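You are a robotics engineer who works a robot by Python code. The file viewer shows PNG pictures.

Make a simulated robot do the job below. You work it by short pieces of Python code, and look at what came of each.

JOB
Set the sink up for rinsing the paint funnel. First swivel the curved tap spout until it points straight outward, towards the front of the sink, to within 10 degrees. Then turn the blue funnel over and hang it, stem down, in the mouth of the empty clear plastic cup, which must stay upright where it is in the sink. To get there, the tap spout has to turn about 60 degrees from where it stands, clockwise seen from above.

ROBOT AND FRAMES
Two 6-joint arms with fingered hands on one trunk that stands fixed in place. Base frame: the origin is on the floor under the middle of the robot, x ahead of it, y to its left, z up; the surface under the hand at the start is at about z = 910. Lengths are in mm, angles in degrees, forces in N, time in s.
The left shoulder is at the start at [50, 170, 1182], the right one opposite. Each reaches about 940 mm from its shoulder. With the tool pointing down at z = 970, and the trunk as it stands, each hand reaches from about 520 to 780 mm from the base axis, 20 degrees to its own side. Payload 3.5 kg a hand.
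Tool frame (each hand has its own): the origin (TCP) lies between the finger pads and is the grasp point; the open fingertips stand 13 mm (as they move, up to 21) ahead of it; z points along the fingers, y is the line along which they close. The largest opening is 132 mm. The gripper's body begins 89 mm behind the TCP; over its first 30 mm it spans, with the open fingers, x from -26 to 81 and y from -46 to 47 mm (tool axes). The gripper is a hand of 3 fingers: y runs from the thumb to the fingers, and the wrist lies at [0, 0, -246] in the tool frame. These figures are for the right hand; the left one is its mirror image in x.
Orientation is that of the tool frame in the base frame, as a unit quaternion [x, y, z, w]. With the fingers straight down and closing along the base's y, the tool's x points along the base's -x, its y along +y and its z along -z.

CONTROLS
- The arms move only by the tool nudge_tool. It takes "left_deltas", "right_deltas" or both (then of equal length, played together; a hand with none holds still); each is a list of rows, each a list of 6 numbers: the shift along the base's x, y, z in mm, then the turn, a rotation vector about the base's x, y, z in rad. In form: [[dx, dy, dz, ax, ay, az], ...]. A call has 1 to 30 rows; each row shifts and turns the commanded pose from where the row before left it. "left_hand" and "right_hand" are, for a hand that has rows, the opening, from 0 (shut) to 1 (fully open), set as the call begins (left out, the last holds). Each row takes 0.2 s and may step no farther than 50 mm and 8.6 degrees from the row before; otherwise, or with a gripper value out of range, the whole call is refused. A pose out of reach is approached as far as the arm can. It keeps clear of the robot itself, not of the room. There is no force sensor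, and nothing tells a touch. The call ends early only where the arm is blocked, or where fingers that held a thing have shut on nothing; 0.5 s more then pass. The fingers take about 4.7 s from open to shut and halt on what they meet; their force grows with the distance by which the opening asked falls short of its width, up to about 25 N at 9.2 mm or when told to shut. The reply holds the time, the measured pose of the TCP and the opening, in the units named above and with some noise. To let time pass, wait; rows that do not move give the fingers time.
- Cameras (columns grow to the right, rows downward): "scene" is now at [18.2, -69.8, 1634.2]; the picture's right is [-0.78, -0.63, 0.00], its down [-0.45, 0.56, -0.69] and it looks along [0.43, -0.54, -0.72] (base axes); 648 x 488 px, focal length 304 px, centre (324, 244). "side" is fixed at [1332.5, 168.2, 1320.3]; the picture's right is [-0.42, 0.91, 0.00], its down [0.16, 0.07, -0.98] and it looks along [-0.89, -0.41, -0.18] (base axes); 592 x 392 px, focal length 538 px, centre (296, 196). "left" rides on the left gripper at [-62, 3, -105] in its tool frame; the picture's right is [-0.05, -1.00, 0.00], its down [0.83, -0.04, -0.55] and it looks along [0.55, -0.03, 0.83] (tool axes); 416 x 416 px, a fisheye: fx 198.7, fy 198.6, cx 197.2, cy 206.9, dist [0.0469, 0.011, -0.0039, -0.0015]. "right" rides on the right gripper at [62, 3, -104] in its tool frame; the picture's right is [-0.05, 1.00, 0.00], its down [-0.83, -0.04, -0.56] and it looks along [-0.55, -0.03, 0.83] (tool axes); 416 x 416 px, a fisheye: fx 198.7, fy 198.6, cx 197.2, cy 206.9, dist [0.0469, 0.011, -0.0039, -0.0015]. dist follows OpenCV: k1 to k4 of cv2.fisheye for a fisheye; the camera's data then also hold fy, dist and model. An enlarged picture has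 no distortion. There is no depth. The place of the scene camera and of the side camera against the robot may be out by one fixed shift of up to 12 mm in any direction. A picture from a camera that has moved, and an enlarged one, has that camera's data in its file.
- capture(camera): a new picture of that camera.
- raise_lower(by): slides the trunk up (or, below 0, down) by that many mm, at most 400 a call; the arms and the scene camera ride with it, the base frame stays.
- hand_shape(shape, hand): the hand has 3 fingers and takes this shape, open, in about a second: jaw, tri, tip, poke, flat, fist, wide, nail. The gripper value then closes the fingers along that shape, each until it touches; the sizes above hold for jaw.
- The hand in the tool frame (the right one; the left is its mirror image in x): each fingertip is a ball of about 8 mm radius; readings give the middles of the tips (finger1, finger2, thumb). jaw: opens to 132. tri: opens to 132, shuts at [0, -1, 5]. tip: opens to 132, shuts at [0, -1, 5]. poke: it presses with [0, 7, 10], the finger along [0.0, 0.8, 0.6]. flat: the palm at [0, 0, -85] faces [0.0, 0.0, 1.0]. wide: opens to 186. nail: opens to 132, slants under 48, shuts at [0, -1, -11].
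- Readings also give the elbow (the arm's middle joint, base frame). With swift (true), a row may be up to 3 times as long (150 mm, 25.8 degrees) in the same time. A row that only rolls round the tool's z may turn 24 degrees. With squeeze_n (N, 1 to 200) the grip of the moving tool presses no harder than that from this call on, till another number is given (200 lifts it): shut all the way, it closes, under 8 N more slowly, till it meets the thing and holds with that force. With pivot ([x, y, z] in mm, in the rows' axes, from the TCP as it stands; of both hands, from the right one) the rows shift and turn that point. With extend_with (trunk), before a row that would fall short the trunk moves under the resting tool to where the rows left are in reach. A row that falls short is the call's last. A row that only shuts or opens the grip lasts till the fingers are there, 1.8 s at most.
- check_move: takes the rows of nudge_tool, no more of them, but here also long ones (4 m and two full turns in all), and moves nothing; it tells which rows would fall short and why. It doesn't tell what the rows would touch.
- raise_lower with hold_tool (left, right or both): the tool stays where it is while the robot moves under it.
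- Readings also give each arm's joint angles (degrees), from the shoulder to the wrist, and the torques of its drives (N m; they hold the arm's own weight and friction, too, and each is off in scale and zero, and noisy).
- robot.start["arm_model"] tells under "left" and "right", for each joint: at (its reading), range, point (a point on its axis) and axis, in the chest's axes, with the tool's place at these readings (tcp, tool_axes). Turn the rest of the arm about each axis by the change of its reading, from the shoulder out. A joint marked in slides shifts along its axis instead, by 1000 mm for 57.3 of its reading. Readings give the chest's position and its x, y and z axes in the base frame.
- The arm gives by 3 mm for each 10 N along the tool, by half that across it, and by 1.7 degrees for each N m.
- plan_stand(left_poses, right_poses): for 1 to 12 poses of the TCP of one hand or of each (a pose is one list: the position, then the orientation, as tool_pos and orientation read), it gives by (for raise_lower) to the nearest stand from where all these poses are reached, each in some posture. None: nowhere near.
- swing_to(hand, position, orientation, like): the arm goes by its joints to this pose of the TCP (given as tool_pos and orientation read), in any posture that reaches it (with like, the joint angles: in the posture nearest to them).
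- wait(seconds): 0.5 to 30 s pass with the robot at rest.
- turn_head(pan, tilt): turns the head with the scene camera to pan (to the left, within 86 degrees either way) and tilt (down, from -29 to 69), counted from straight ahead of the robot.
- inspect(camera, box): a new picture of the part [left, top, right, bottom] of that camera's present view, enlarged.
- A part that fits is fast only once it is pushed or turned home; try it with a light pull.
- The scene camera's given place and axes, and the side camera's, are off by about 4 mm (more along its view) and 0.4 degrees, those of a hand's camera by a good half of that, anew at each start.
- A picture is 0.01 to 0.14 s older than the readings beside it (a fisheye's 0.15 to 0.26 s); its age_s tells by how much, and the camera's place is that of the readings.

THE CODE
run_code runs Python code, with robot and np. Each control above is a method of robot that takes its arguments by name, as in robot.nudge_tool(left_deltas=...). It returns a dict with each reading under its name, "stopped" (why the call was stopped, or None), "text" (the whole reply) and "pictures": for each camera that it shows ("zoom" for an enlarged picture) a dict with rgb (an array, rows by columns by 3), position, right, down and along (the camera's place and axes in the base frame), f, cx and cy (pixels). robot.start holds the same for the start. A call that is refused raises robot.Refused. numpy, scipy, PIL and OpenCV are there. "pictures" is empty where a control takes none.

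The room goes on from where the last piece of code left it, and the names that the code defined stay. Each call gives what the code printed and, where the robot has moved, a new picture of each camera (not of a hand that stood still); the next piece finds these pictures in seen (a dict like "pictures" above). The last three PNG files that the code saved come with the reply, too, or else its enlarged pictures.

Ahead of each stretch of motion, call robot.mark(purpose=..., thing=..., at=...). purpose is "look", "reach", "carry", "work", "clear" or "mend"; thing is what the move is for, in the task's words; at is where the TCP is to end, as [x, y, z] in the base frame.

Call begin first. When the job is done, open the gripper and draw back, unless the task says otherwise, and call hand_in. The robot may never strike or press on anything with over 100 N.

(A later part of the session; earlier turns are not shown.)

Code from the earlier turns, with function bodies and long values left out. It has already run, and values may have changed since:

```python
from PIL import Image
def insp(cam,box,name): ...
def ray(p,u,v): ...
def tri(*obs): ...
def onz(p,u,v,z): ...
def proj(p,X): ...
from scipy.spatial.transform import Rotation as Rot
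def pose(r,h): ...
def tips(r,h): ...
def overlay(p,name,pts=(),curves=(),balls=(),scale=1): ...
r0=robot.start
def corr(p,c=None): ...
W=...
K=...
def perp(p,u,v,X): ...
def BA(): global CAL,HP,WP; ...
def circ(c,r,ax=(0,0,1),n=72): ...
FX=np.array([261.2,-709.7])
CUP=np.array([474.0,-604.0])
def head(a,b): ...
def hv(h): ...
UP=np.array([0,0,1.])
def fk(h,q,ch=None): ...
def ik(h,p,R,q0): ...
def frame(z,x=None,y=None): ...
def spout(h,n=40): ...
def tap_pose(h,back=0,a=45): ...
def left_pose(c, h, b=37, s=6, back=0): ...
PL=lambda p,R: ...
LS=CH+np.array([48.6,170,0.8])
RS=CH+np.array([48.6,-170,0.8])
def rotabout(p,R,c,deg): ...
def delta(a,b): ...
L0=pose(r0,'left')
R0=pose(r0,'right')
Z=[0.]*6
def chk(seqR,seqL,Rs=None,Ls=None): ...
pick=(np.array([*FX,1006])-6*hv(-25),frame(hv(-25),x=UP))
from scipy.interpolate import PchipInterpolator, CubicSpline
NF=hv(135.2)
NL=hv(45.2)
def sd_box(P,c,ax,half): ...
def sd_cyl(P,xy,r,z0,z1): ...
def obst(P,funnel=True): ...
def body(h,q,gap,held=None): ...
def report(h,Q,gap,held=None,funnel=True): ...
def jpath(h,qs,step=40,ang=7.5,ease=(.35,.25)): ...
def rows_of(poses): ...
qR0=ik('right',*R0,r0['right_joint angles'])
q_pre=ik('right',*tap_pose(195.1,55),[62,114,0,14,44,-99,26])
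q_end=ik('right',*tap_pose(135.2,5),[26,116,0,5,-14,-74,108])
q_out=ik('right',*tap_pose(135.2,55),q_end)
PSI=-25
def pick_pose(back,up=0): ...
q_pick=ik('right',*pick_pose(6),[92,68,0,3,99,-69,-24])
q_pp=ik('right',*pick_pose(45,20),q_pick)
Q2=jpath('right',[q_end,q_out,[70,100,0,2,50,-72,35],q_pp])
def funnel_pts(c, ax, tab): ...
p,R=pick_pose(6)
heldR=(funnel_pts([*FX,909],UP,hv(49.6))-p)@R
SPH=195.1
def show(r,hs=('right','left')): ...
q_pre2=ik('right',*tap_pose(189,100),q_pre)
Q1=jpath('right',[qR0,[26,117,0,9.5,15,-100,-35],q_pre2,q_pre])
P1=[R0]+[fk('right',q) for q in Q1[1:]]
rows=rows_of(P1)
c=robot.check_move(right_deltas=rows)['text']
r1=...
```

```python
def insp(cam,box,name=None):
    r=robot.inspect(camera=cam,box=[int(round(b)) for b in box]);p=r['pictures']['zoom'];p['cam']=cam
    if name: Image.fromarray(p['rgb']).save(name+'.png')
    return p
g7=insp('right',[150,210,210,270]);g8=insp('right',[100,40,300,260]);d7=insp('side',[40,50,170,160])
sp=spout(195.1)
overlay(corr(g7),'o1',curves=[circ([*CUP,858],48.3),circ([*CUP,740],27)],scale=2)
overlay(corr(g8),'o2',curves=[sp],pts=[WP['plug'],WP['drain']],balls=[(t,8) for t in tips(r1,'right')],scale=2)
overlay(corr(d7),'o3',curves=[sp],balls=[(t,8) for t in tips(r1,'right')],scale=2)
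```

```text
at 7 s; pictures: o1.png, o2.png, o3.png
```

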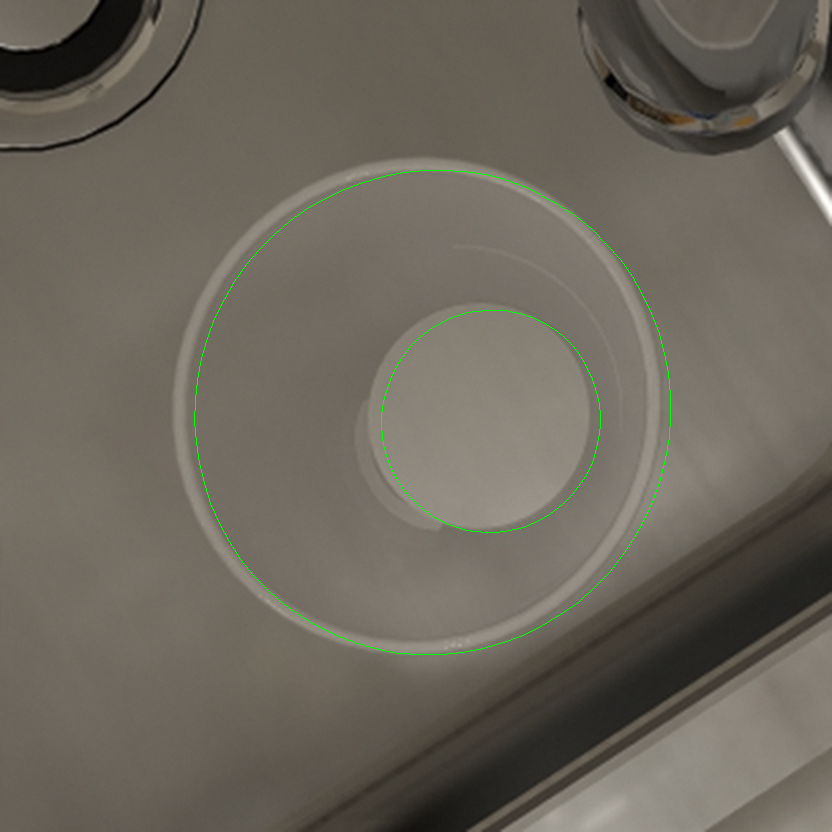

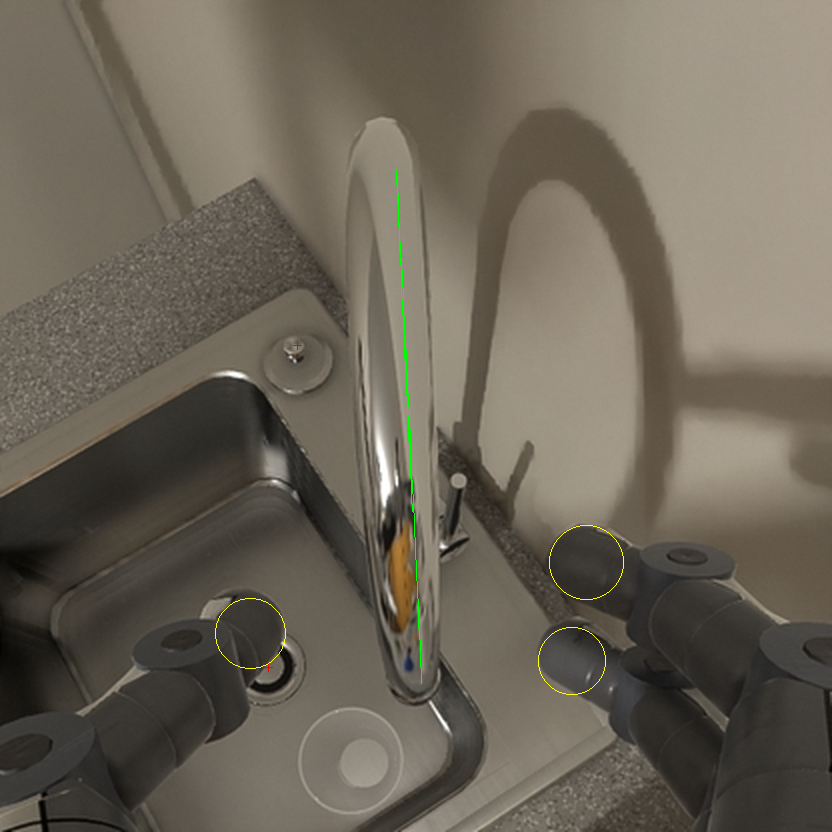

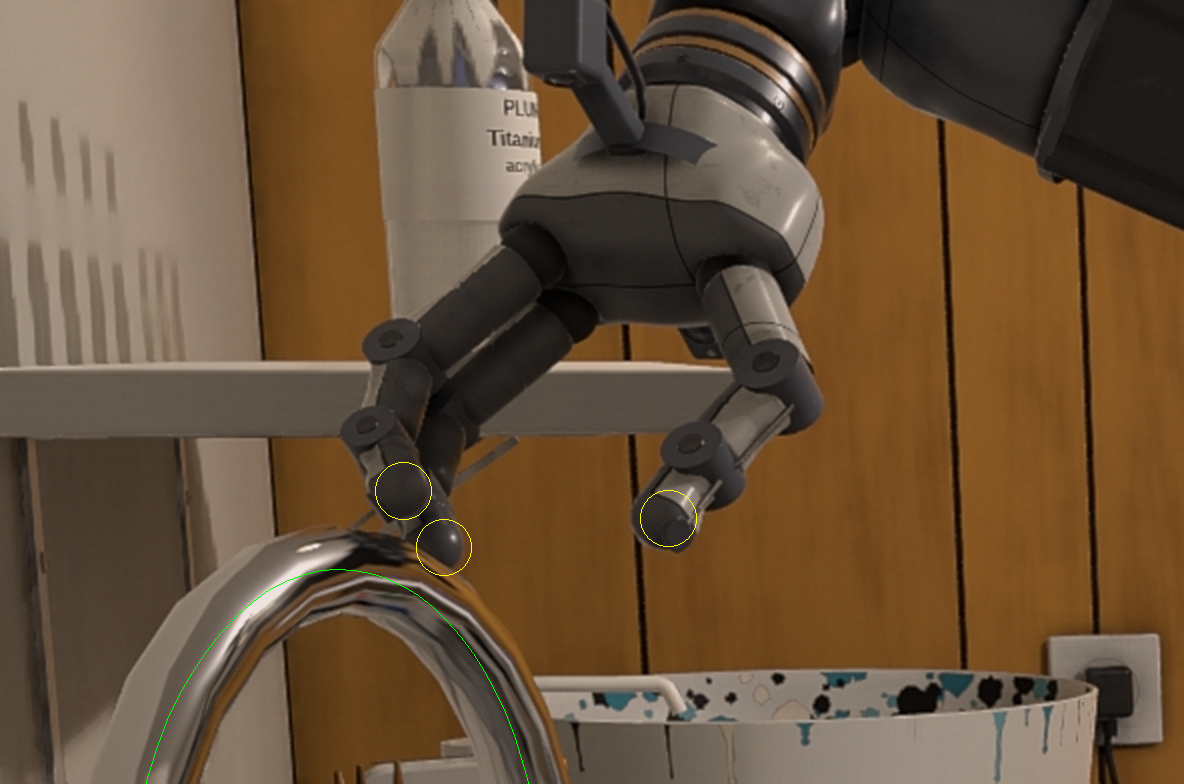

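```python
W['cuprim'].append((g7,208,202.5,.9));W['cupbot'].append((g7,239.5,207,1));W['plug'].append((g8,146.5,173.5,1.3));W['outlet'].append((g7,352,15,1.5))
t1=tips(r1,'right')
K+=[(d7,199,246.5,1,t1[0]),(d7,219,272.5,1,t1[1]),(d7,331,260.5,1,t1[2]),(g8,292.5,281,.7,t1[0]),(g8,286.5,328.5,.7,t1[1]),(g8,125.5,316,.7,t1[2])]
BA()
TAP=WP['collar'][:2].copy();CUP=(WP['cuprim'][:2]+WP['cupbot'][:2])/2;FX=(WP['ftip'][:2]+WP['fneck'][:2])/2
SPH=head(TAP,WP['outlet'])%360;RA=np.linalg.norm(TAP-WP['outlet'][:2])/2;print(TAP,CUP,FX,SPH,RA)
overlay(corr(g8),'o2',curves=[spout(SPH)],scale=2)
def line(a,b,fr):
    rv=Rot.from_matrix(b[1]@a[1].T).as_rotvec()
    return [a]+[(a[0]+(b[0]-a[0])*t,Rot.from_rotvec(rv*t).as_matrix()@a[1]) for t in fr]
G=tap_pose(SPH,3)
r2=robot.nudge_tool(right_deltas=rows_of(line(pose(r1,'right'),G,[.25,.6,.87,1])),right_hand=0.36);show(r2,['right']);print(G[0])
r3=robot.nudge_tool(right_deltas=[Z],right_hand=0.0,squeeze_n=14);show(r3,['right'])
```

```text
cost 25.247549626834868 137 max 2.592734811040699
shift [ 7.1 -8.2 -4.4]
[[1.48, 0.11, 4.45, 0.01, 0.16, -0.25], [-0.22, -0.16, -5.04, 0.11, 0.19, -0.23], [-3.57, 1.69, -3.66, -0.03, -0.05, 0.15], [0.14, 3.12, -4.2, -0.02, 0.18, -0.01]]
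ftip [ 262.8 -705.8 1035.7] [1.2 1.3 1.1]
fneck [ 262.2 -706.1  981.6] [1.4 1.6 1.4]
cuprim [ 474.4 -601.4  859.6] [0.8 0.8 1.1]
cupbot [ 474.4 -601.1  741.7] [0.9 1.  1.4]
outlet [ 519.4 -656.9 1116. ] [1.1 1.1 1.1]
collar [ 702.9 -608.4  993.6] [1.3 1.5 1.2]
drain [ 557.5 -462.9  742.6] [1.1 1.3 2.2]
plug [ 833.6 -470.2  936.3] [0.7 0.7 0.8]
{'tm': array([ 10.4, -57.4, -47.6]), 'td': array([  9.4, -70.8, -16. ]), 'fm': array([ 20.6,  59.1, -48.4]), 'fd': array([ 19.9,  70.7, -16.4])}
[ 702.9 -608.4] [ 474.4 -601.3] [ 262.5 -706. ] 194.78388329730532 94.87117670306915
t 7.9 stopped None chest [1.3, -1.4, 1181.6]
right [545.5, -649.7, 1232.0] gap 47.6 q [58.1, 110.1, 0.0, 13.6, 42.6, -92.7, 26.1] tq [-0.92, 11.92, 0.3, 8.74, 0.56, 0.42, 0.04] tips [[11.3, 31.9, 5.7], [-11.9, 31.3, 4.9], [0.6, -33.3, 4.7]]
[ 544.3 -650.3 1233.7]
t 9.7 stopped None chest [1.5, -1.5, 1181.5]
right [545.9, -649.4, 1231.7] gap 19.4 q [58.0, 110.1, 0.0, 13.6, 42.6, -92.7, 26.1] tq [-0.42, 12.28, 0.32, 8.5, 0.6, 0.43, -0.02] tips [[11.2, 16.2, 4.0], [-12.0, 16.7, 5.2], [-0.2, -18.4, 2.9]]
at 10 s; pictures: scene, right, side, o2.png
```

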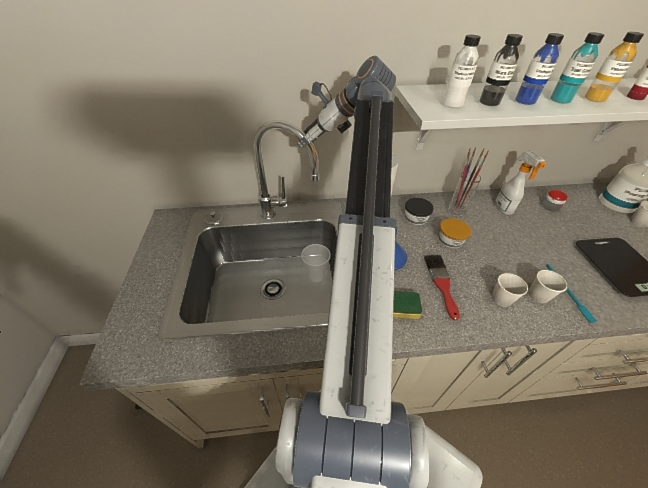

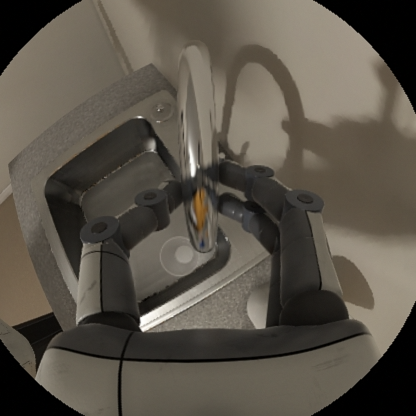

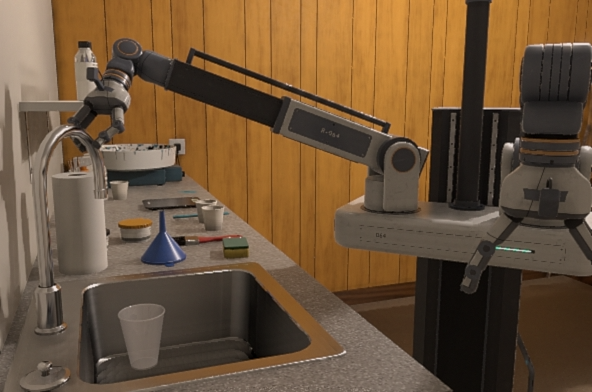

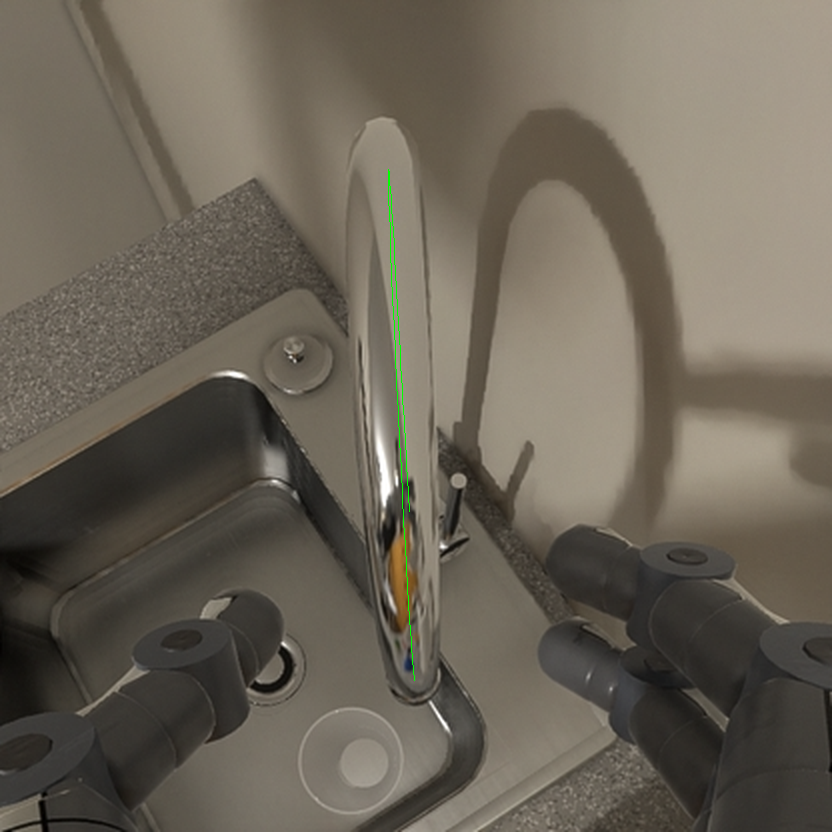

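```python
A=pose(r3,'right');T3=np.array([*TAP,0])
st=np.array([1.5,3,4,4.5,4.7,4.7,4.7,4.7,4.7,4.7,4.7,4.5,4,3,2,1]);ang=-np.cumsum(st)/st.sum()*60.0
P2=[A]+[rotabout(*A,T3,a) for a in ang];rows=rows_of(P2)
c=robot.check_move(right_deltas=rows)['text'];print(c)
if c.startswith('every'):
    robot.mark(purpose='work',thing='tap spout',at=P2[-1][0].tolist())
    r4=robot.nudge_tool(right_deltas=rows);show(r4,['right']);print(P2[-1][0])
    e1=insp('side',[15,70,215,260]);e2=insp('scene',[200,100,320,230])
    overlay(corr(e1),'o1',curves=[spout(135.2)],scale=2);overlay(corr(e2),'o2',curves=[spout(135.2)],scale=1)
```

```text
every row is in reach
right fingertips at the last pose, as now bent (base frame): [[585.0, -514.0, 1239.0], [573.0, -502.0, 1222.0], [603.0, -482.0, 1232.0]]
t 13.2 stopped None chest [1.3, -1.2, 1182.1]
right [588.7, -495.4, 1232.3] gap 19.3 q [25.9, 116.2, 0.0, 5.3, -13.9, -73.5, 108.2] tq [-1.12, 11.24, 0.29, 13.41, -0.67, 1.81, 0.01] tips [[11.3, 16.1, 4.6], [-12.0, 16.7, 5.2], [-0.2, -18.4, 2.9]]
[ 588.9 -493.  1231.7]
at 13 s; pictures: scene, right, side, o1.png, o2.png
```

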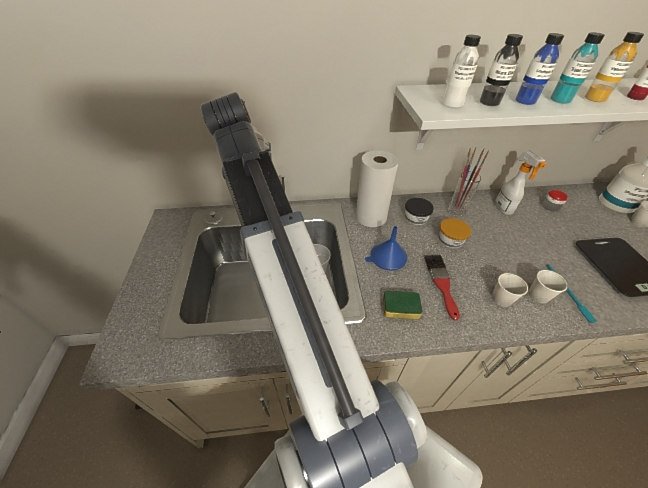

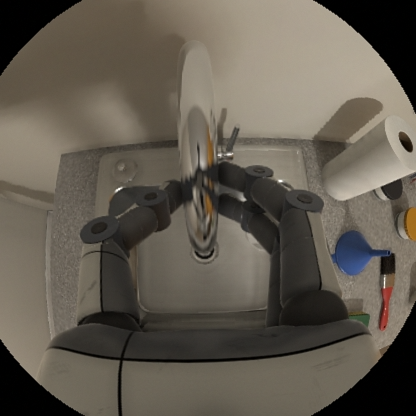

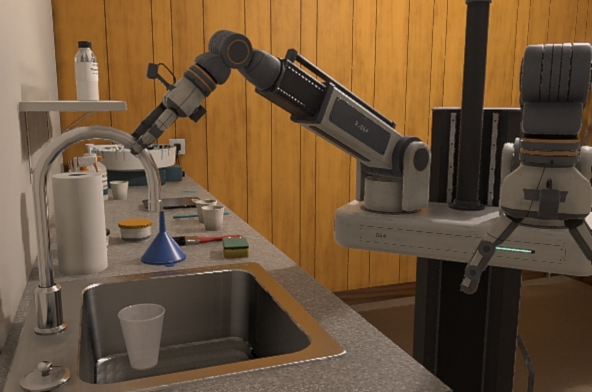

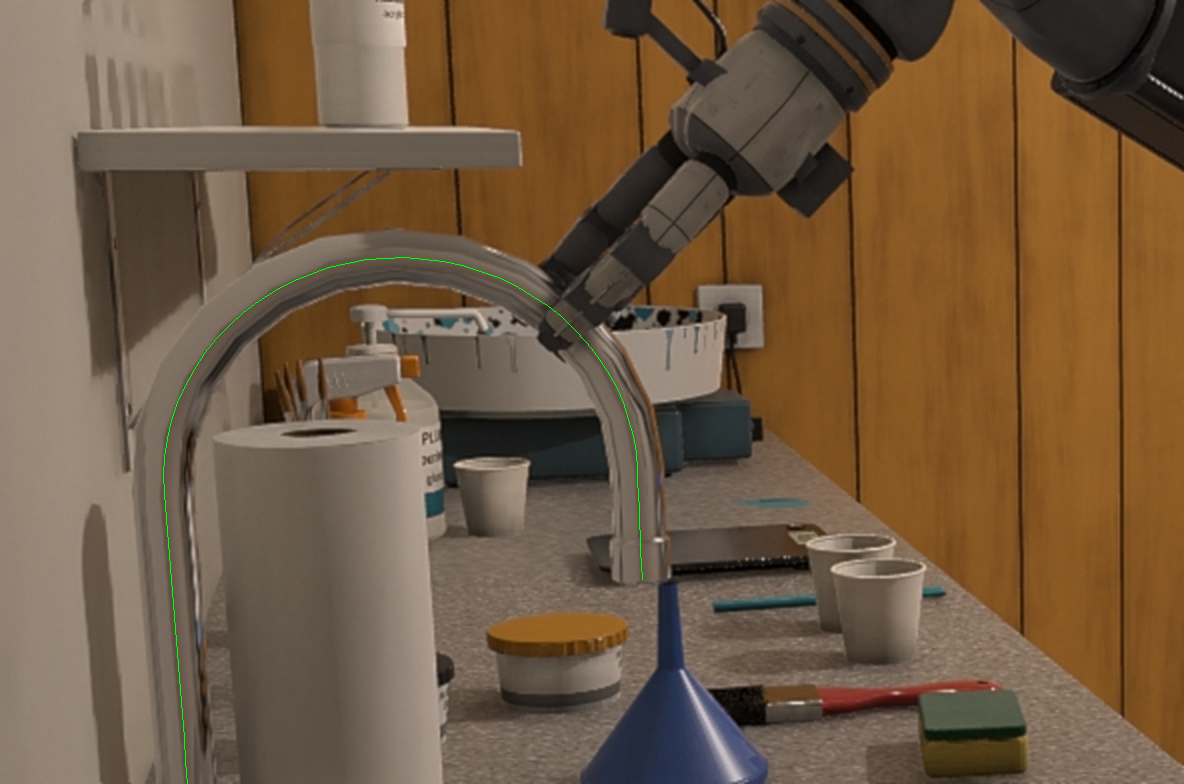

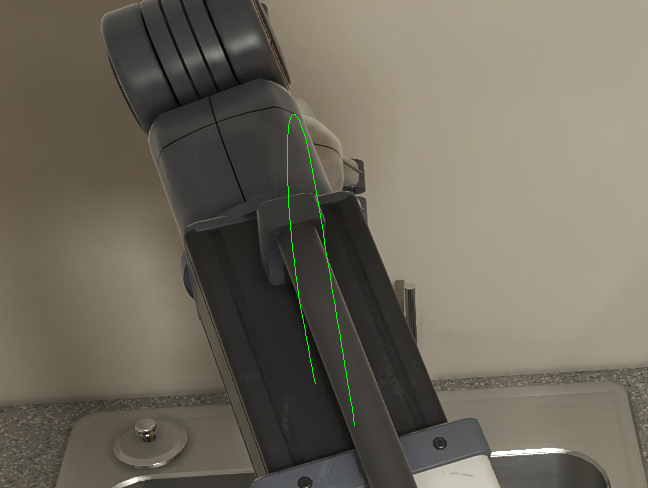

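```python
SPH=135.2;CH=np.array(r4['chest position'],float);LS=CH+np.array([48.6,170,0.8]);RS=CH+np.array([48.6,-170,0.8])
def body(h,q,gap,held=None):
    p,R=fk(h,q);sg=1 if h=='right' else -1;L=[]
    for x,s in((12,1),(-12,1),(0,-1)):
        y=gap/2+8;ch=[(y,5),(y*.78+14,-14),(y*.4+30,-43),(31,-88)]
        for i in range(3):
            for t in(0,.5):L.append((x,s*(ch[i][0]*(1-t)+ch[i+1][0]*t),ch[i][1]*(1-t)+ch[i+1][1]*t,8.5 if i==0 else 11))
    L+=[(0,20,-112,32),(0,-20,-112,32),(68*sg,3,-112,24),(-32*sg,0,-105,20),(0,0,-140,38),(0,0,-175,36),(0,0,-205,45),(0,0,-246,52)]
    L=np.array(L);P=p+L[:,:3]@R.T;r=L[:,3]
    w=p-246*R[:,2];s=RS if h=='right' else LS;n=np.linalg.norm(w-s)
    ds=np.arange(80,n,40);P=np.vstack([P,w+(s-w)/n*ds[:,None]]);r=np.concatenate([r,np.full(len(ds),62)])
    if held is not None:
        P=np.vstack([P,p+held@R.T]);r=np.concatenate([r,np.full(len(held),1)])
    return P,r
A=pose(r4,'right');qa=ik('right',*A,r4['right_joint angles'])
q_o1=ik('right',A[0]-35*A[1][:,2],A[1],qa);q_o2=ik('right',A[0]-72*A[1][:,2],A[1],qa)+[6,0,0,0,4,0,-5]
def pick_pose(back,up=0,lat=0):return np.array([*FX,1006+up])-back*hv(PSI)+lat*hv(PSI+90),frame(hv(PSI),x=UP)
q_pp=ik('right',*pick_pose(42,6),q_pick);q_v=ik('right',*pick_pose(52,60,22),q_pick)
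Q2=jpath('right',[qa,q_o1,q_o2,[62,109,0,2,35,-79,50],q_v,q_pp]);report('right',Q2[3:],50)
print(np.array([[*fk('right',q)[0],(obst(body('right',q,50)[0])['spout']-body('right',q,50)[1]).min(),(obst(body('right',q,50)[0])['stem']-body('right',q,50)[1]).min()] for q in Q2]))
P3=[A]+[fk('right',q) for q in Q2[1:]];rows=rows_of(P3)
print(robot.check_move(right_deltas=rows)['text'])
```

```text
right 15 rows; q min [ 29.   67.6   0.   -0.6 -11.5 -81.3 -23.4] max [ 97.1 123.5   0.    4.5  97.1 -72.9 103.7]
    {'spout': (37, 0), 'sponge': (25, 15), 'counter': (47, 15), 'stem': (32, 13), 'cone': (37, 15)}
[[ 588.7 -495.4 1232.3   12.7  380.8]
 [ 581.2 -484.  1245.4   13.1  388.1]
 [ 562.4 -478.2 1265.5   27.2  389.9]
 [ 532.5 -495.  1280.6   37.   372.8]
 [ 508.6 -520.5 1262.6   40.6  334.8]
 [ 488.6 -540.  1234.1   55.5  294.5]
 [ 468.1 -556.2 1204.2   78.5  254. ]
 [ 446.7 -570.  1178.5  104.4  216.8]
 [ 423.7 -583.1 1158.2  132.4  182.2]
 [ 398.2 -597.3 1142.9  162.9  147.4]
 [ 371.  -612.2 1133.   194.3  116.4]
 [ 342.4 -626.9 1126.3  226.1   90.6]
 [ 312.3 -640.9 1120.2  258.3   69.7]
 [ 280.8 -653.4 1112.5  290.7   56.2]
 [ 248.4 -663.3 1099.3  322.7   45.2]
 [ 225.2 -665.2 1071.7  345.2   38. ]
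 [ 223.7 -671.2 1043.6  353.4   31.9]
 [ 223.5 -682.3 1024.7  362.8   32.7]
 [ 224.4 -688.2 1012.   368.    33.1]]
right hand would fall short: row 13, 14, 15 (row 13: joint 3 at its end (1 is at the shoulder); short by 34.0 mm and 8.0 degrees; another posture of the arm reaches the last pose; with extend_with the robot looks for a place from which the rows are in reach)
right fingertips at the last pose, as now bent (base frame): [[222.0, -702.0, 1026.0], [222.0, -703.0, 1002.0], [235.0, -671.0, 1014.0]]
at 13 s; pictures: scene, side
```

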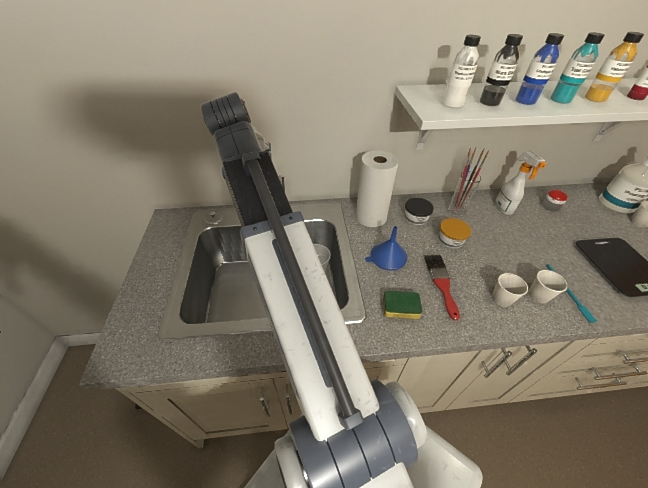

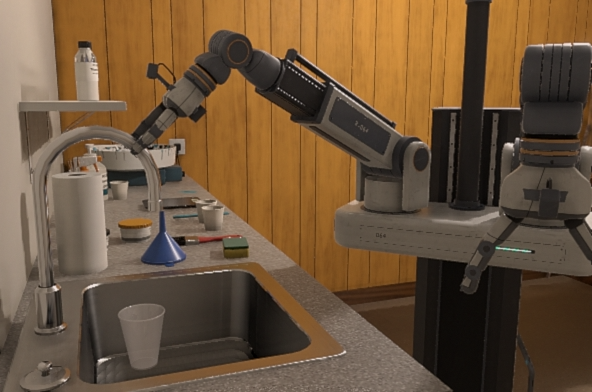

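```python
PSI=-17
q_pp=ik('right',*pick_pose(42,6),q_pick);q_v=ik('right',*pick_pose(50,50,22),q_pick)
Q2=jpath('right',[qa,q_o1,q_o2,[62,108,0,2.2,35,-81,50],q_v,q_pp]);report('right',Q2[3:],50)
P3=[A]+[fk('right',q) for q in Q2[1:]];rows=rows_of(P3)
print(np.array([p[0] for p in P3]))
c=robot.check_move(right_deltas=rows)['text'];print(c)
mn=min((v-body('right',q,50)[1]).min() for q in Q2[3:] for v in obst(body('right',q,50)[0]).values());print(mn)
if c.startswith('every') and mn>22:
    robot.mark(purpose='clear',thing='tap spout',at=A[0].tolist())
    r5=robot.nudge_tool(right_deltas=[Z],right_hand=0.37);show(r5,['right'])
    P3[0]=pose(r5,'right')
    robot.mark(purpose='reach',thing='blue funnel',at=pick_pose(4)[0].tolist())
    r6=robot.nudge_tool(right_deltas=rows_of(P3));show(r6,['right']);print(P3[-1][0])
```

```text
right 16 rows; q min [ 28.3  69.4   0.    1.7 -12.1 -81.9 -20.8] max [ 98.5 123.3   0.    4.6  93.1 -81.  104.6]
    {'spout': (36, 0), 'sponge': (36, 16), 'pcup': (62, 16), 'counter': (47, 16), 'stem': (30, 14), 'cone': (37, 16)}
[[ 588.7 -495.4 1232.3]
 [ 581.8 -484.6 1244.5]
 [ 564.8 -477.7 1263.4]
 [ 537.  -491.3 1279.8]
 [ 512.7 -515.5 1266.9]
 [ 493.4 -533.1 1239.4]
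 [ 474.8 -546.7 1209.2]
 [ 455.4 -558.3 1180.7]
 [ 435.3 -569.9 1157.5]
 [ 413.  -585.1 1139.5]
 [ 388.3 -601.6 1127. ]
 [ 362.1 -617.8 1118.8]
 [ 334.6 -633.2 1113. ]
 [ 305.8 -647.4 1107.7]
 [ 275.9 -659.9 1101. ]
 [ 245.5 -669.6 1089.5]
 [ 222.4 -672.3 1065.8]
 [ 220.7 -675.5 1039.9]
 [ 220.8 -687.1 1023.2]
 [ 222.3 -693.7 1012. ]]
every row is in reach
right fingertips at the last pose, as now bent (base frame): [[222.0, -708.0, 1025.0], [222.0, -709.0, 1001.0], [231.0, -675.0, 1013.0]]
30.300062328873636
t 14.6 stopped None chest [0.9, -0.8, 1182.1]
right [587.9, -494.1, 1235.0] gap 48.7 q [25.8, 116.4, 0.0, 5.4, -13.9, -73.6, 108.1] tq [-0.29, 8.98, 0.18, 11.03, -0.51, 0.77, 0.01] tips [[11.0, 32.2, 5.1], [-11.8, 32.0, 4.6], [-0.1, -33.1, 3.2]]
t 18.8 stopped None chest [0.4, -0.1, 1181.3]
right [224.9, -691.7, 1010.1] gap 48.9 q [97.8, 69.1, 0.0, 3.6, 93.8, -81.2, -21.4] tq [-0.94, 9.09, 0.33, -7.76, 0.87, -0.27, 0.06] tips [[11.0, 32.2, 5.1], [-11.8, 32.0, 4.6], [-0.1, -33.1, 3.2]]
[ 222.3 -693.7 1012. ]
at 19 s; pictures: scene, right, side
```

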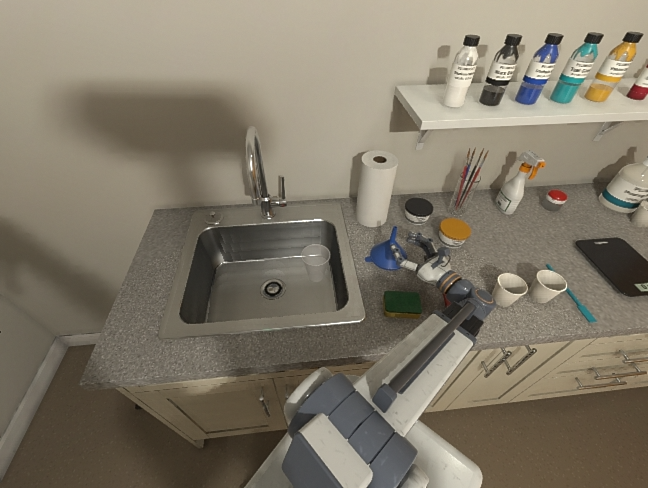

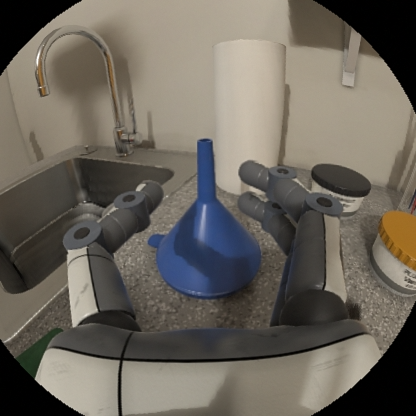

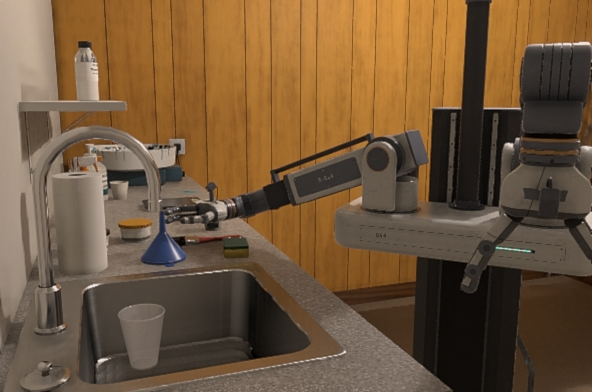

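```python
def fcurves(c,ax):
    c=np.array(c,float);ax=np.array(ax,float)
    return [circ(c,57.5,ax),circ(c+6*ax,57.5,ax),circ(c+71*ax,8.2,ax),circ(c+125.3*ax,6,ax)]
t6=tips(r6,'right');B=[(t,8) for t in t6]
g9=insp('right',[125,125,295,305]);s7=insp('scene',[362,215,442,275]);e3=insp('scene',[210,115,320,225])
overlay(corr(g9),'o1',curves=fcurves([*FX,910.3],UP),balls=B,scale=2)
overlay(corr(s7),'o2',curves=fcurves([*FX,910.3],UP),balls=B,scale=2)
overlay(corr(e3),'o3',curves=[spout(135.2)],scale=2)
```

```text
at 19 s; pictures: o1.png, o2.png, o3.png
```

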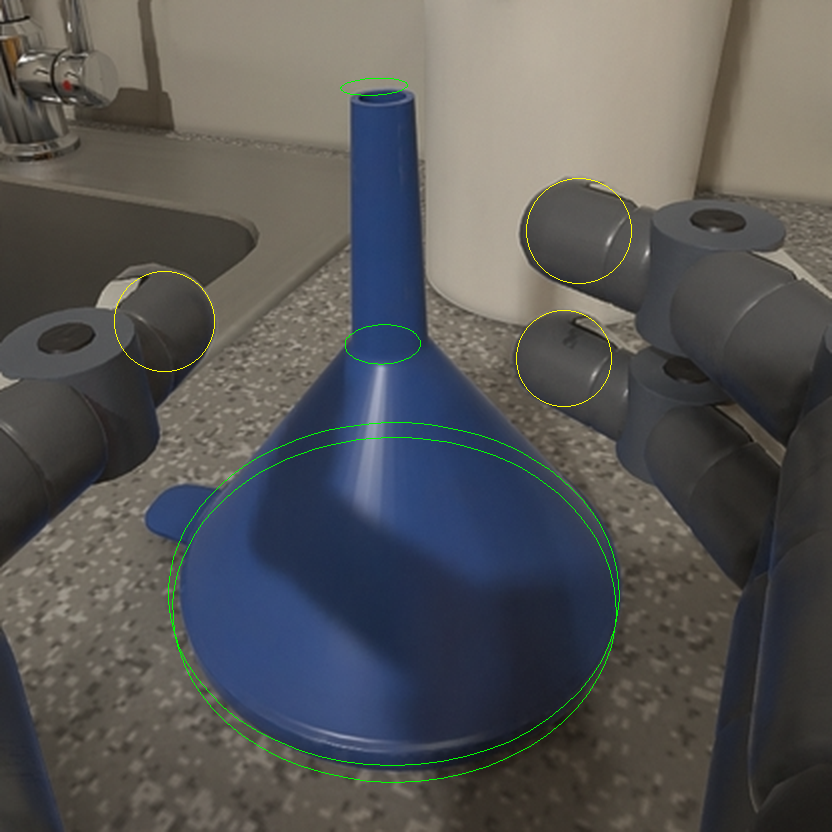

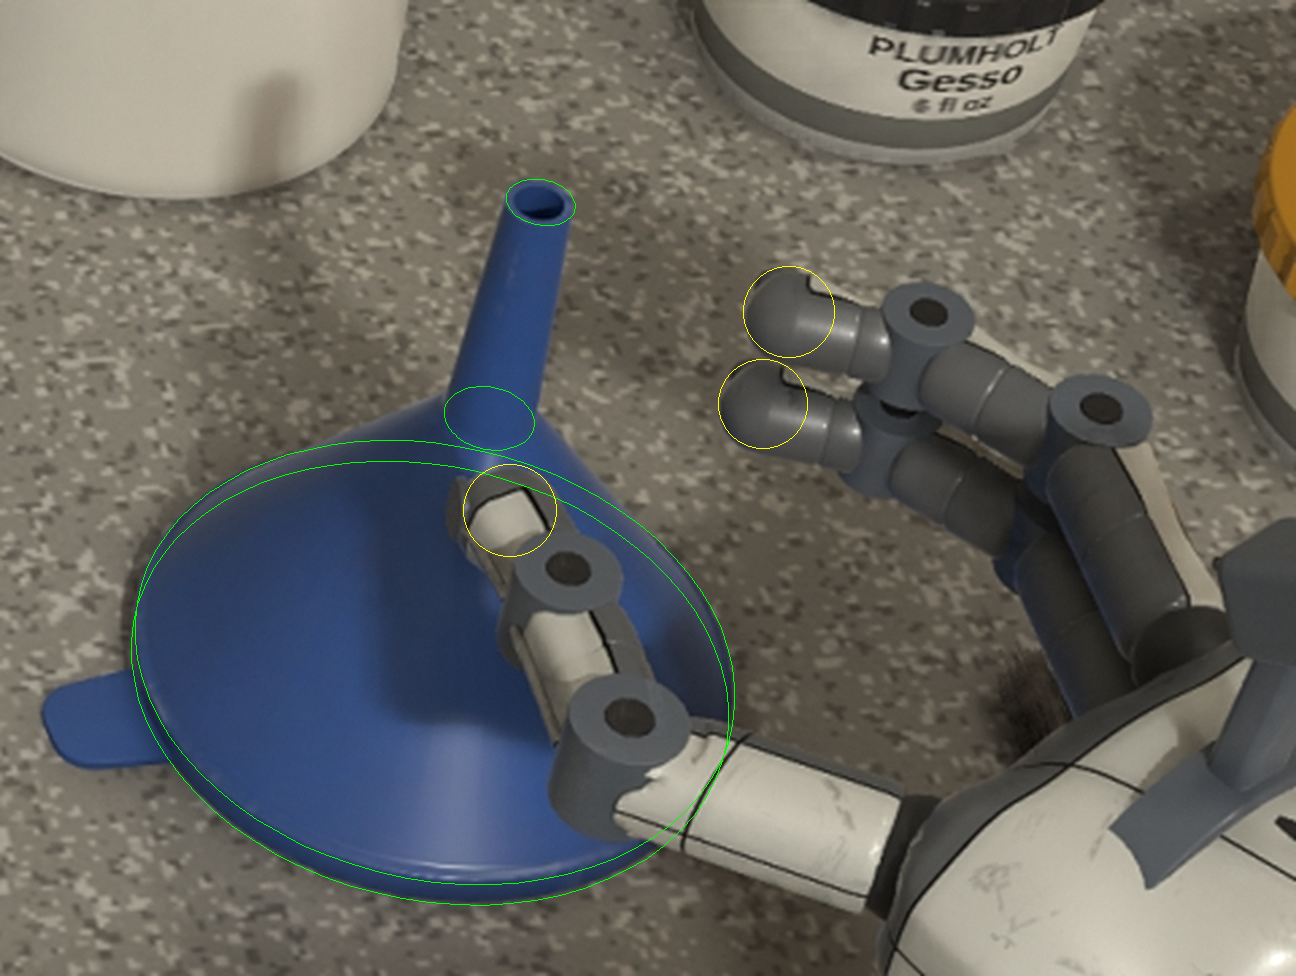

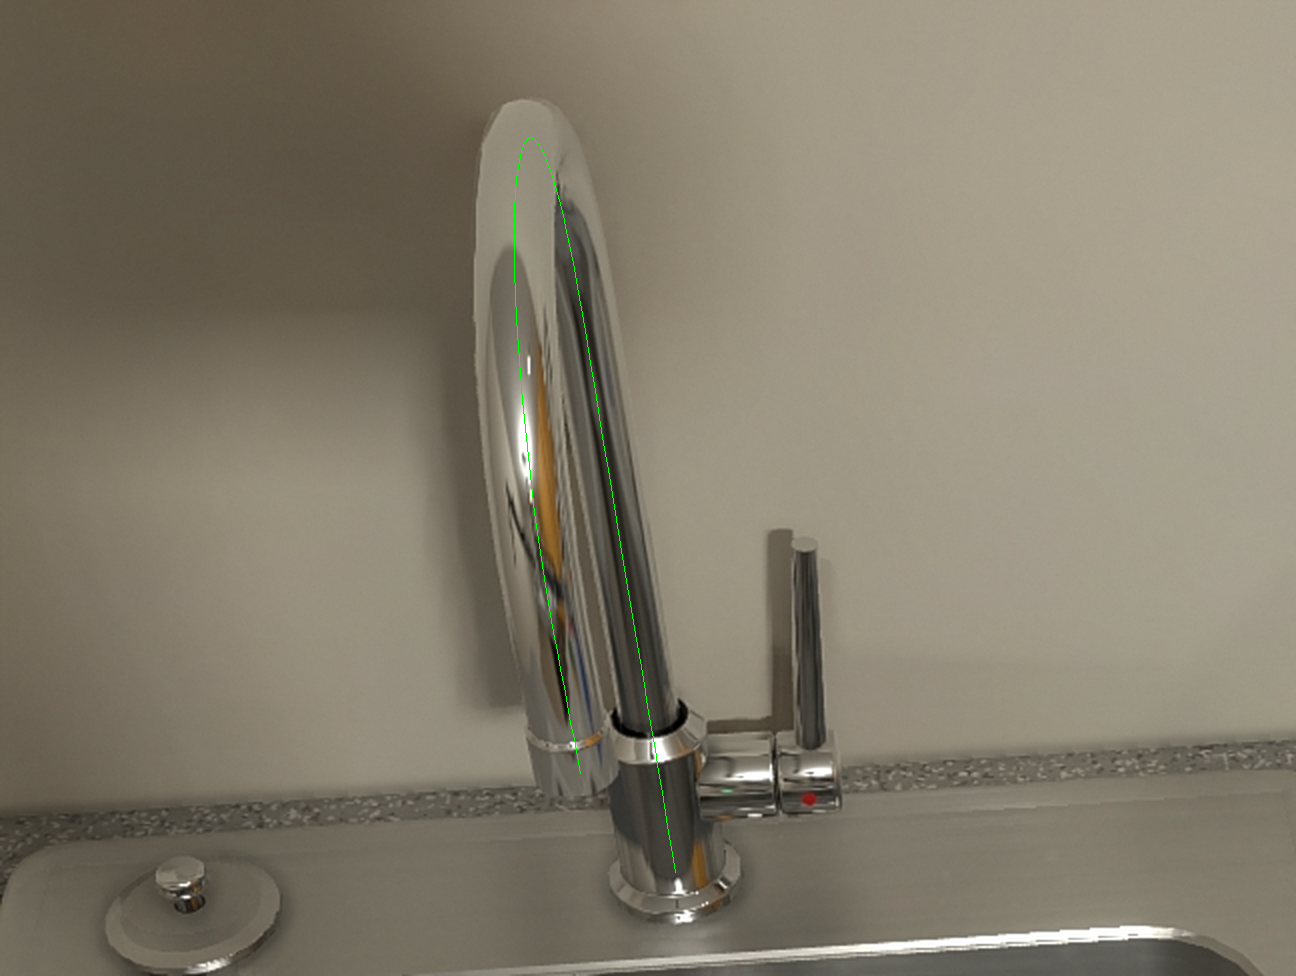

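```python
X,e=tri((corr(g9),191,48.5),(corr(s7),270,101.5));print(X,e)
X2,e=tri((corr(g9),194.7,171),(corr(s7),246,208));print(X2,e)
FX=(X[:2]+X2[:2]+FX)/3;print(FX)
A=pose(r6,'right');print(np.degrees(Rot.from_matrix(pick_pose(0)[1]@A[1].T).as_rotvec()))
G=pick_pose(3.5,0,-0.5)
r7=robot.nudge_tool(right_deltas=rows_of(line(A,G,[.3,.65,.9,1])),right_hand=0.24);show(r7,['right']);print(G[0])
t7=tips(r7,'right');print('stem in tool',(np.array([*FX,1006])-pose(r7,'right')[0])@pose(r7,'right')[1])
```

```text
[ 263.4 -707.8 1033.4] [0.2, 0.2]
[ 262.7 -707.4  981.1] [0.2, 0.2]
[ 262.9 -707.1]
[0.4 0.4 0.4]
t 20.1 stopped None chest [0.4, -0.1, 1181.3]
right [258.1, -707.4, 1007.2] gap 31.6 q [93.4, 69.7, 0.0, 4.4, 94.5, -77.4, -20.6] tq [-0.14, 9.01, 0.32, -7.71, 0.94, -0.38, -0.02] tips [[12.0, 24.1, 5.2], [-12.2, 24.6, 5.8], [0.5, -23.9, 4.0]]
[ 259.4 -706.5 1006. ]
stem in tool [-1.2 -1.7  4.5]
at 20 s; pictures: scene, right, side
```

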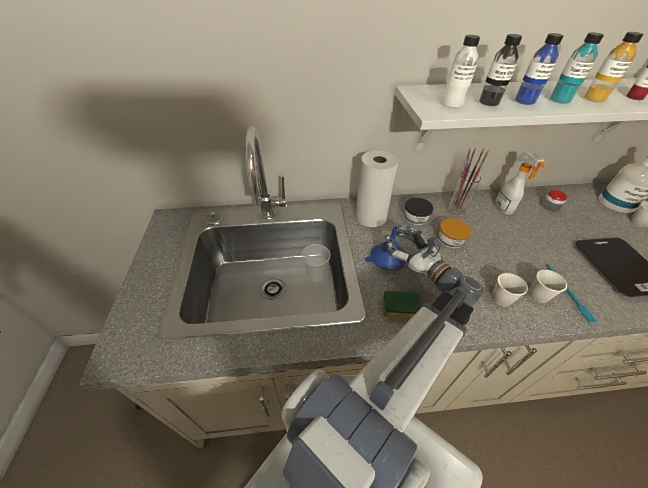

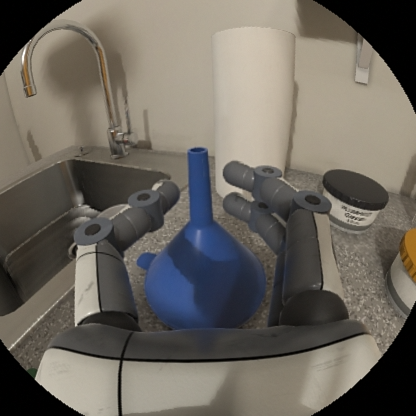

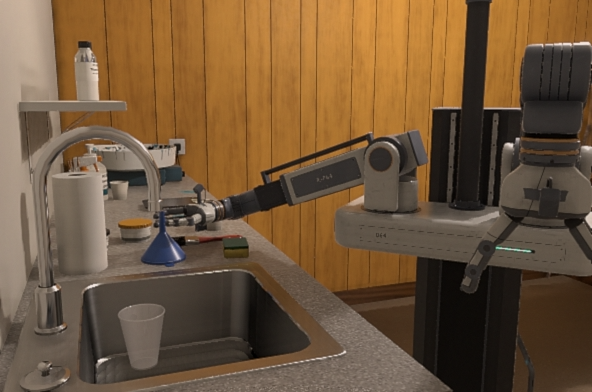

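```python
r8=robot.nudge_tool(right_deltas=[[1.4,0.7,-0.5,0,0,0]]+[Z]*5,right_hand=0.0,squeeze_n=14);show(r8,['right'])
B=[(t,8) for t in tips(r8,'right')]
g10=insp('right',[125,135,295,335]);s8=insp('scene',[362,215,442,275]);d8=insp('side',[125,195,215,275])
for p,n in((g10,'o1'),(s8,'o2'),(d8,'o3')):overlay(corr(p),n,curves=fcurves([*FX,910.],UP),balls=B,scale=2 if n=='o1' else 1)
```

```text
t 22.3 stopped None chest [0.4, -0.0, 1181.3]
right [258.7, -706.9, 1008.3] gap 12.8 q [93.3, 69.6, 0.0, 4.4, 94.6, -77.2, -20.7] tq [-0.65, 8.97, 0.04, -7.16, 0.71, -0.2, 0.01] tips [[12.3, 13.3, 4.4], [-11.7, 15.3, 6.5], [0.5, -13.8, 4.2]]
at 22 s; pictures: scene, right, side, o1.png, o2.png, o3.png
```

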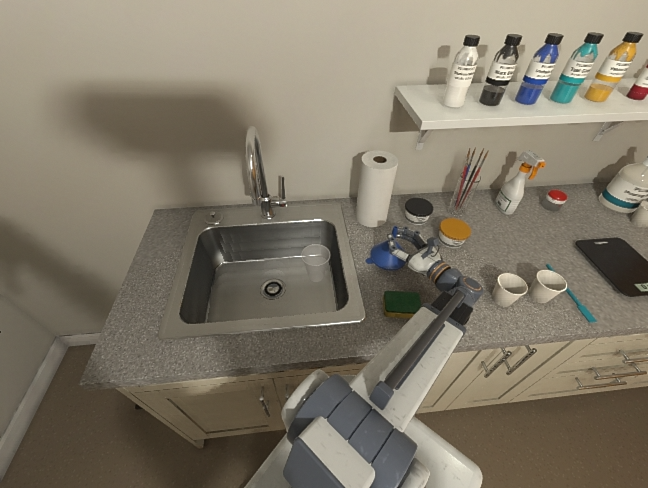

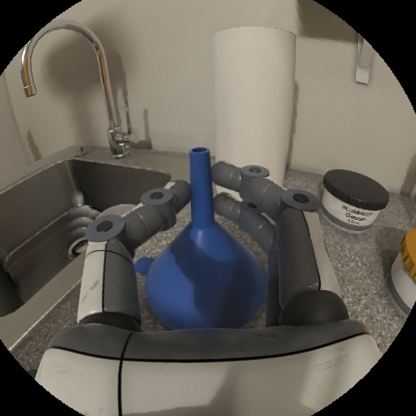

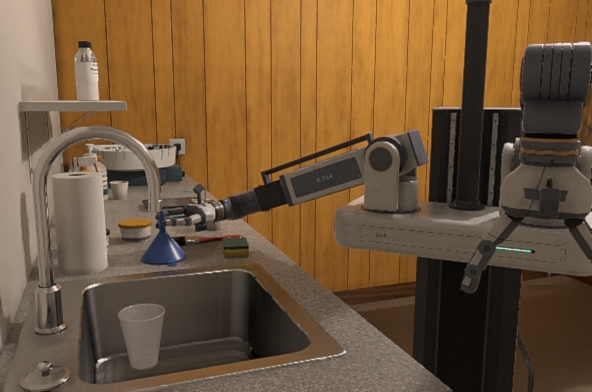

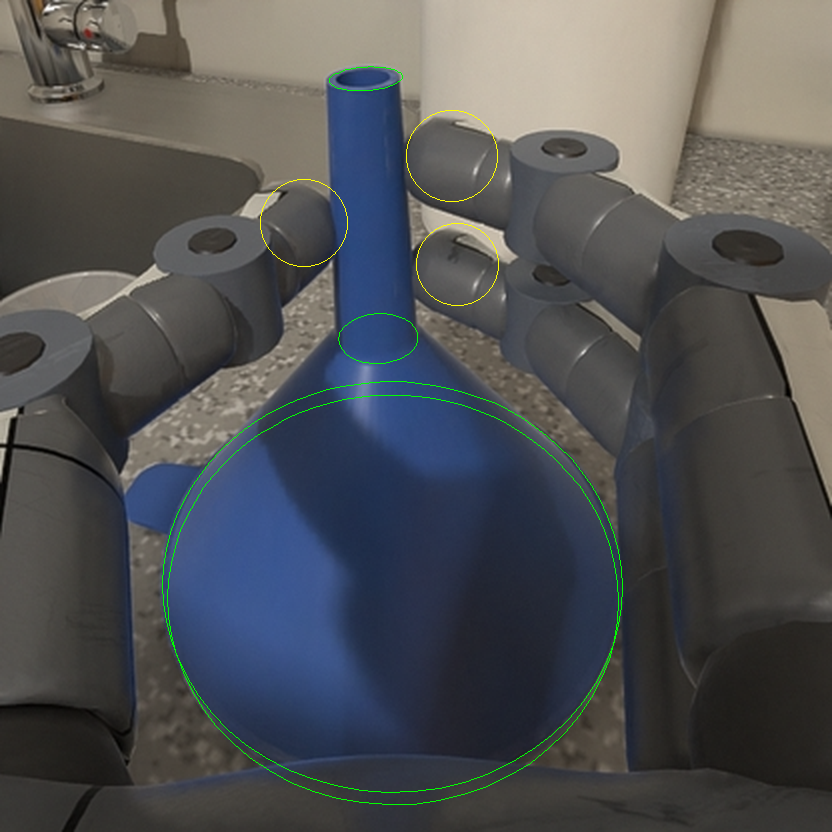

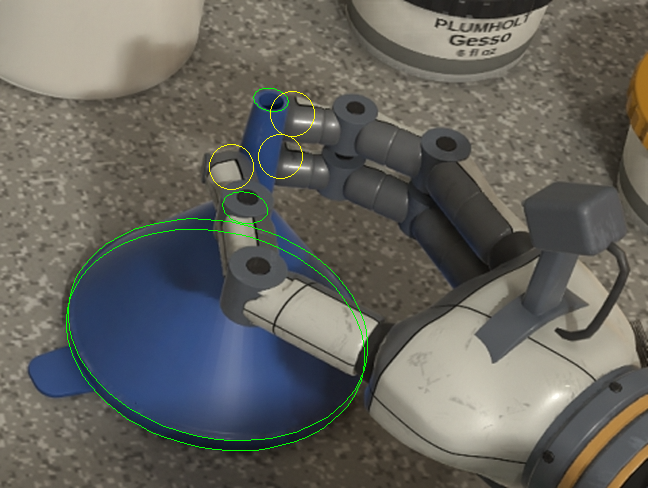

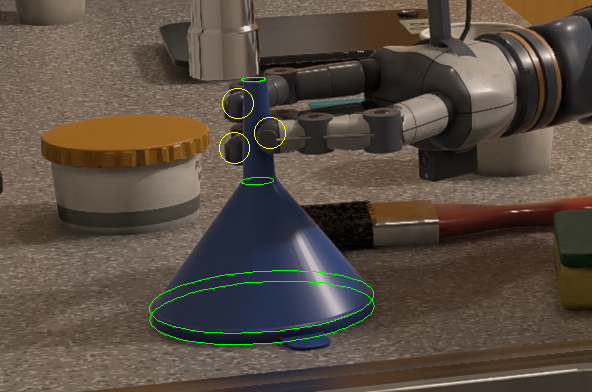

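```python
CH=np.array(r8['chest position'],float);LS=CH+np.array([48.6,170,0.8]);RS=CH+np.array([48.6,-170,0.8])
A=pose(r8,'right');qa=ik('right',*A,r8['right_joint angles'])
cR=(np.array([*FX,910.])-A[0])@A[1];aR=UP@A[1];heldR=(funnel_pts([*FX,910],UP,hv(53))-A[0])@A[1]
HO=np.array([410,-500,1050.]);psi=20;hl=head(LS,HO)
ho=(HO-4*hv(psi),frame(hv(psi),x=-UP));q_ho=ik('right',*ho,[73,72,0,1,89,-93,162])
q_u1=ik('right',A[0]+22*UP,A[1],qa);q_u2=ik('right',A[0]+48*UP+[12,22,0],A[1],qa)+[0,0,0,0,0,-2,22]
Q3=jpath('right',[qa,q_u1,q_u2,q_ho],step=22,ang=7.8);report('right',Q3[3:],14,heldR,False)
P4=[A]+[fk('right',q) for q in Q3[1:]];n=len(P4)-1
cH=ho[0]+ho[1]@cR;print('mouth',cH,ho[1]@aR*100)
La=pose(r8,'left');qla=ik('left',*La,r8['left_joint angles'])
q_lp=ik('left',*left_pose(cH,hl,37,7.5,back=52),[-60,110,0,7,0,-74,0])
q_lv=ik('left',*left_pose(cH,hl,37,7.5,back=80),q_lp)+[6,0,0,0,0,0,6]
QL=jpath('left',[qla,q_lv,q_lp],step=30);QL=PchipInterpolator(np.linspace(0,1,len(QL)),QL)(np.linspace(0,1,n+1));report('left',QL,60,None,False)
PLs=[La]+[fk('left',q) for q in QL[1:]]
def mutual(qr,ql,gr,gl,hr=None,hl_=None):
    a,ra=body('right',qr,gr,hr);b,rb=body('left',ql,gl,hl_);return (np.linalg.norm(a[:,None]-b[None],axis=2)-ra[:,None]-rb[None]).min()
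mu=np.array([mutual(a,b,14,33,heldR) for a,b in zip(Q3,QL)]);print(n,mu)
c=robot.check_move(right_deltas=rows_of(P4),left_deltas=rows_of(PLs))['text'];print(c)
mn=min((v-body('right',q,14,heldR)[1]).min() for q in Q3[3:] for v in obst(body('right',q,14,heldR)[0],False).values());print(mn)
if c.startswith('every') and mn>14 and mu.min()>22 and n<=30:
    robot.mark(purpose='carry',thing='blue funnel',at=ho[0].tolist())
    r9=robot.nudge_tool(right_deltas=rows_of(P4),left_deltas=rows_of(PLs),left_hand=0.25);show(r9)
```

```text
right 24 rows; q min [ 73.2  73.1   0.    1.9  89.  -93.   -8.7] max [ 92.8  74.3   0.    3.1  93.9 -77.1 163.1]
    {'spout': (91, 24), 'towel': (90, 0), 'sponge': (56, 24), 'pcup': (88, 0), 'counter': (29, 0)}
mouth [ 410.7 -500.5 1148.3] [  -0.3   -0.5 -100. ]
left 27 rows; q min [ -61.6  104.3    0.     7.8    0.  -104.4   -0.1] max [ -0.  113.2   0.   13.4   0.1 -73.4  90. ]
    {}
27 [232.6 229.7 223.  248.1 237.7 231.6 228.8 224.3 220.2 214.9 209.8 203.4
 197.5 190.2 183.1 175.7 167.3 159.3 150.9 141.6 132.7 123.9 114.6  91.3
  70.1  52.9  42.4  35.6]
every row is in reach
left fingertips at the last pose, as now bent (base frame): [[389.0, -484.0, 1224.0], [410.0, -473.0, 1224.0], [343.0, -373.0, 1135.0]]
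right fingertips at the last pose, as now bent (base frame): [[407.0, -487.0, 1036.0], [406.0, -486.0, 1060.0], [415.0, -513.0, 1048.0]]
29.03300041752209
t 28.8 stopped None chest [1.0, -2.1, 1181.0]
right [405.7, -503.0, 1049.5] gap 13.6 q [73.3, 73.1, 0.0, 1.9, 89.0, -93.1, 162.7] tq [-0.35, 8.07, 0.12, -6.48, 1.04, -0.27, -0.01] tips [[12.3, 13.3, 4.4], [-11.8, 13.5, 4.6], [0.5, -13.8, 4.2]]
left [369.0, -423.3, 1182.3] gap 33.5 q [-61.6, 110.8, 0.0, 8.1, 0.1, -73.9, -0.1] tq [-0.37, 12.87, 1.38, 7.95, -0.05, 0.69, 0.11] tips [[-11.4, 24.4, 5.5], [11.8, 24.2, 5.0], [-0.7, -26.3, 4.4]]
at 29 s; pictures: scene, right, left, side
```

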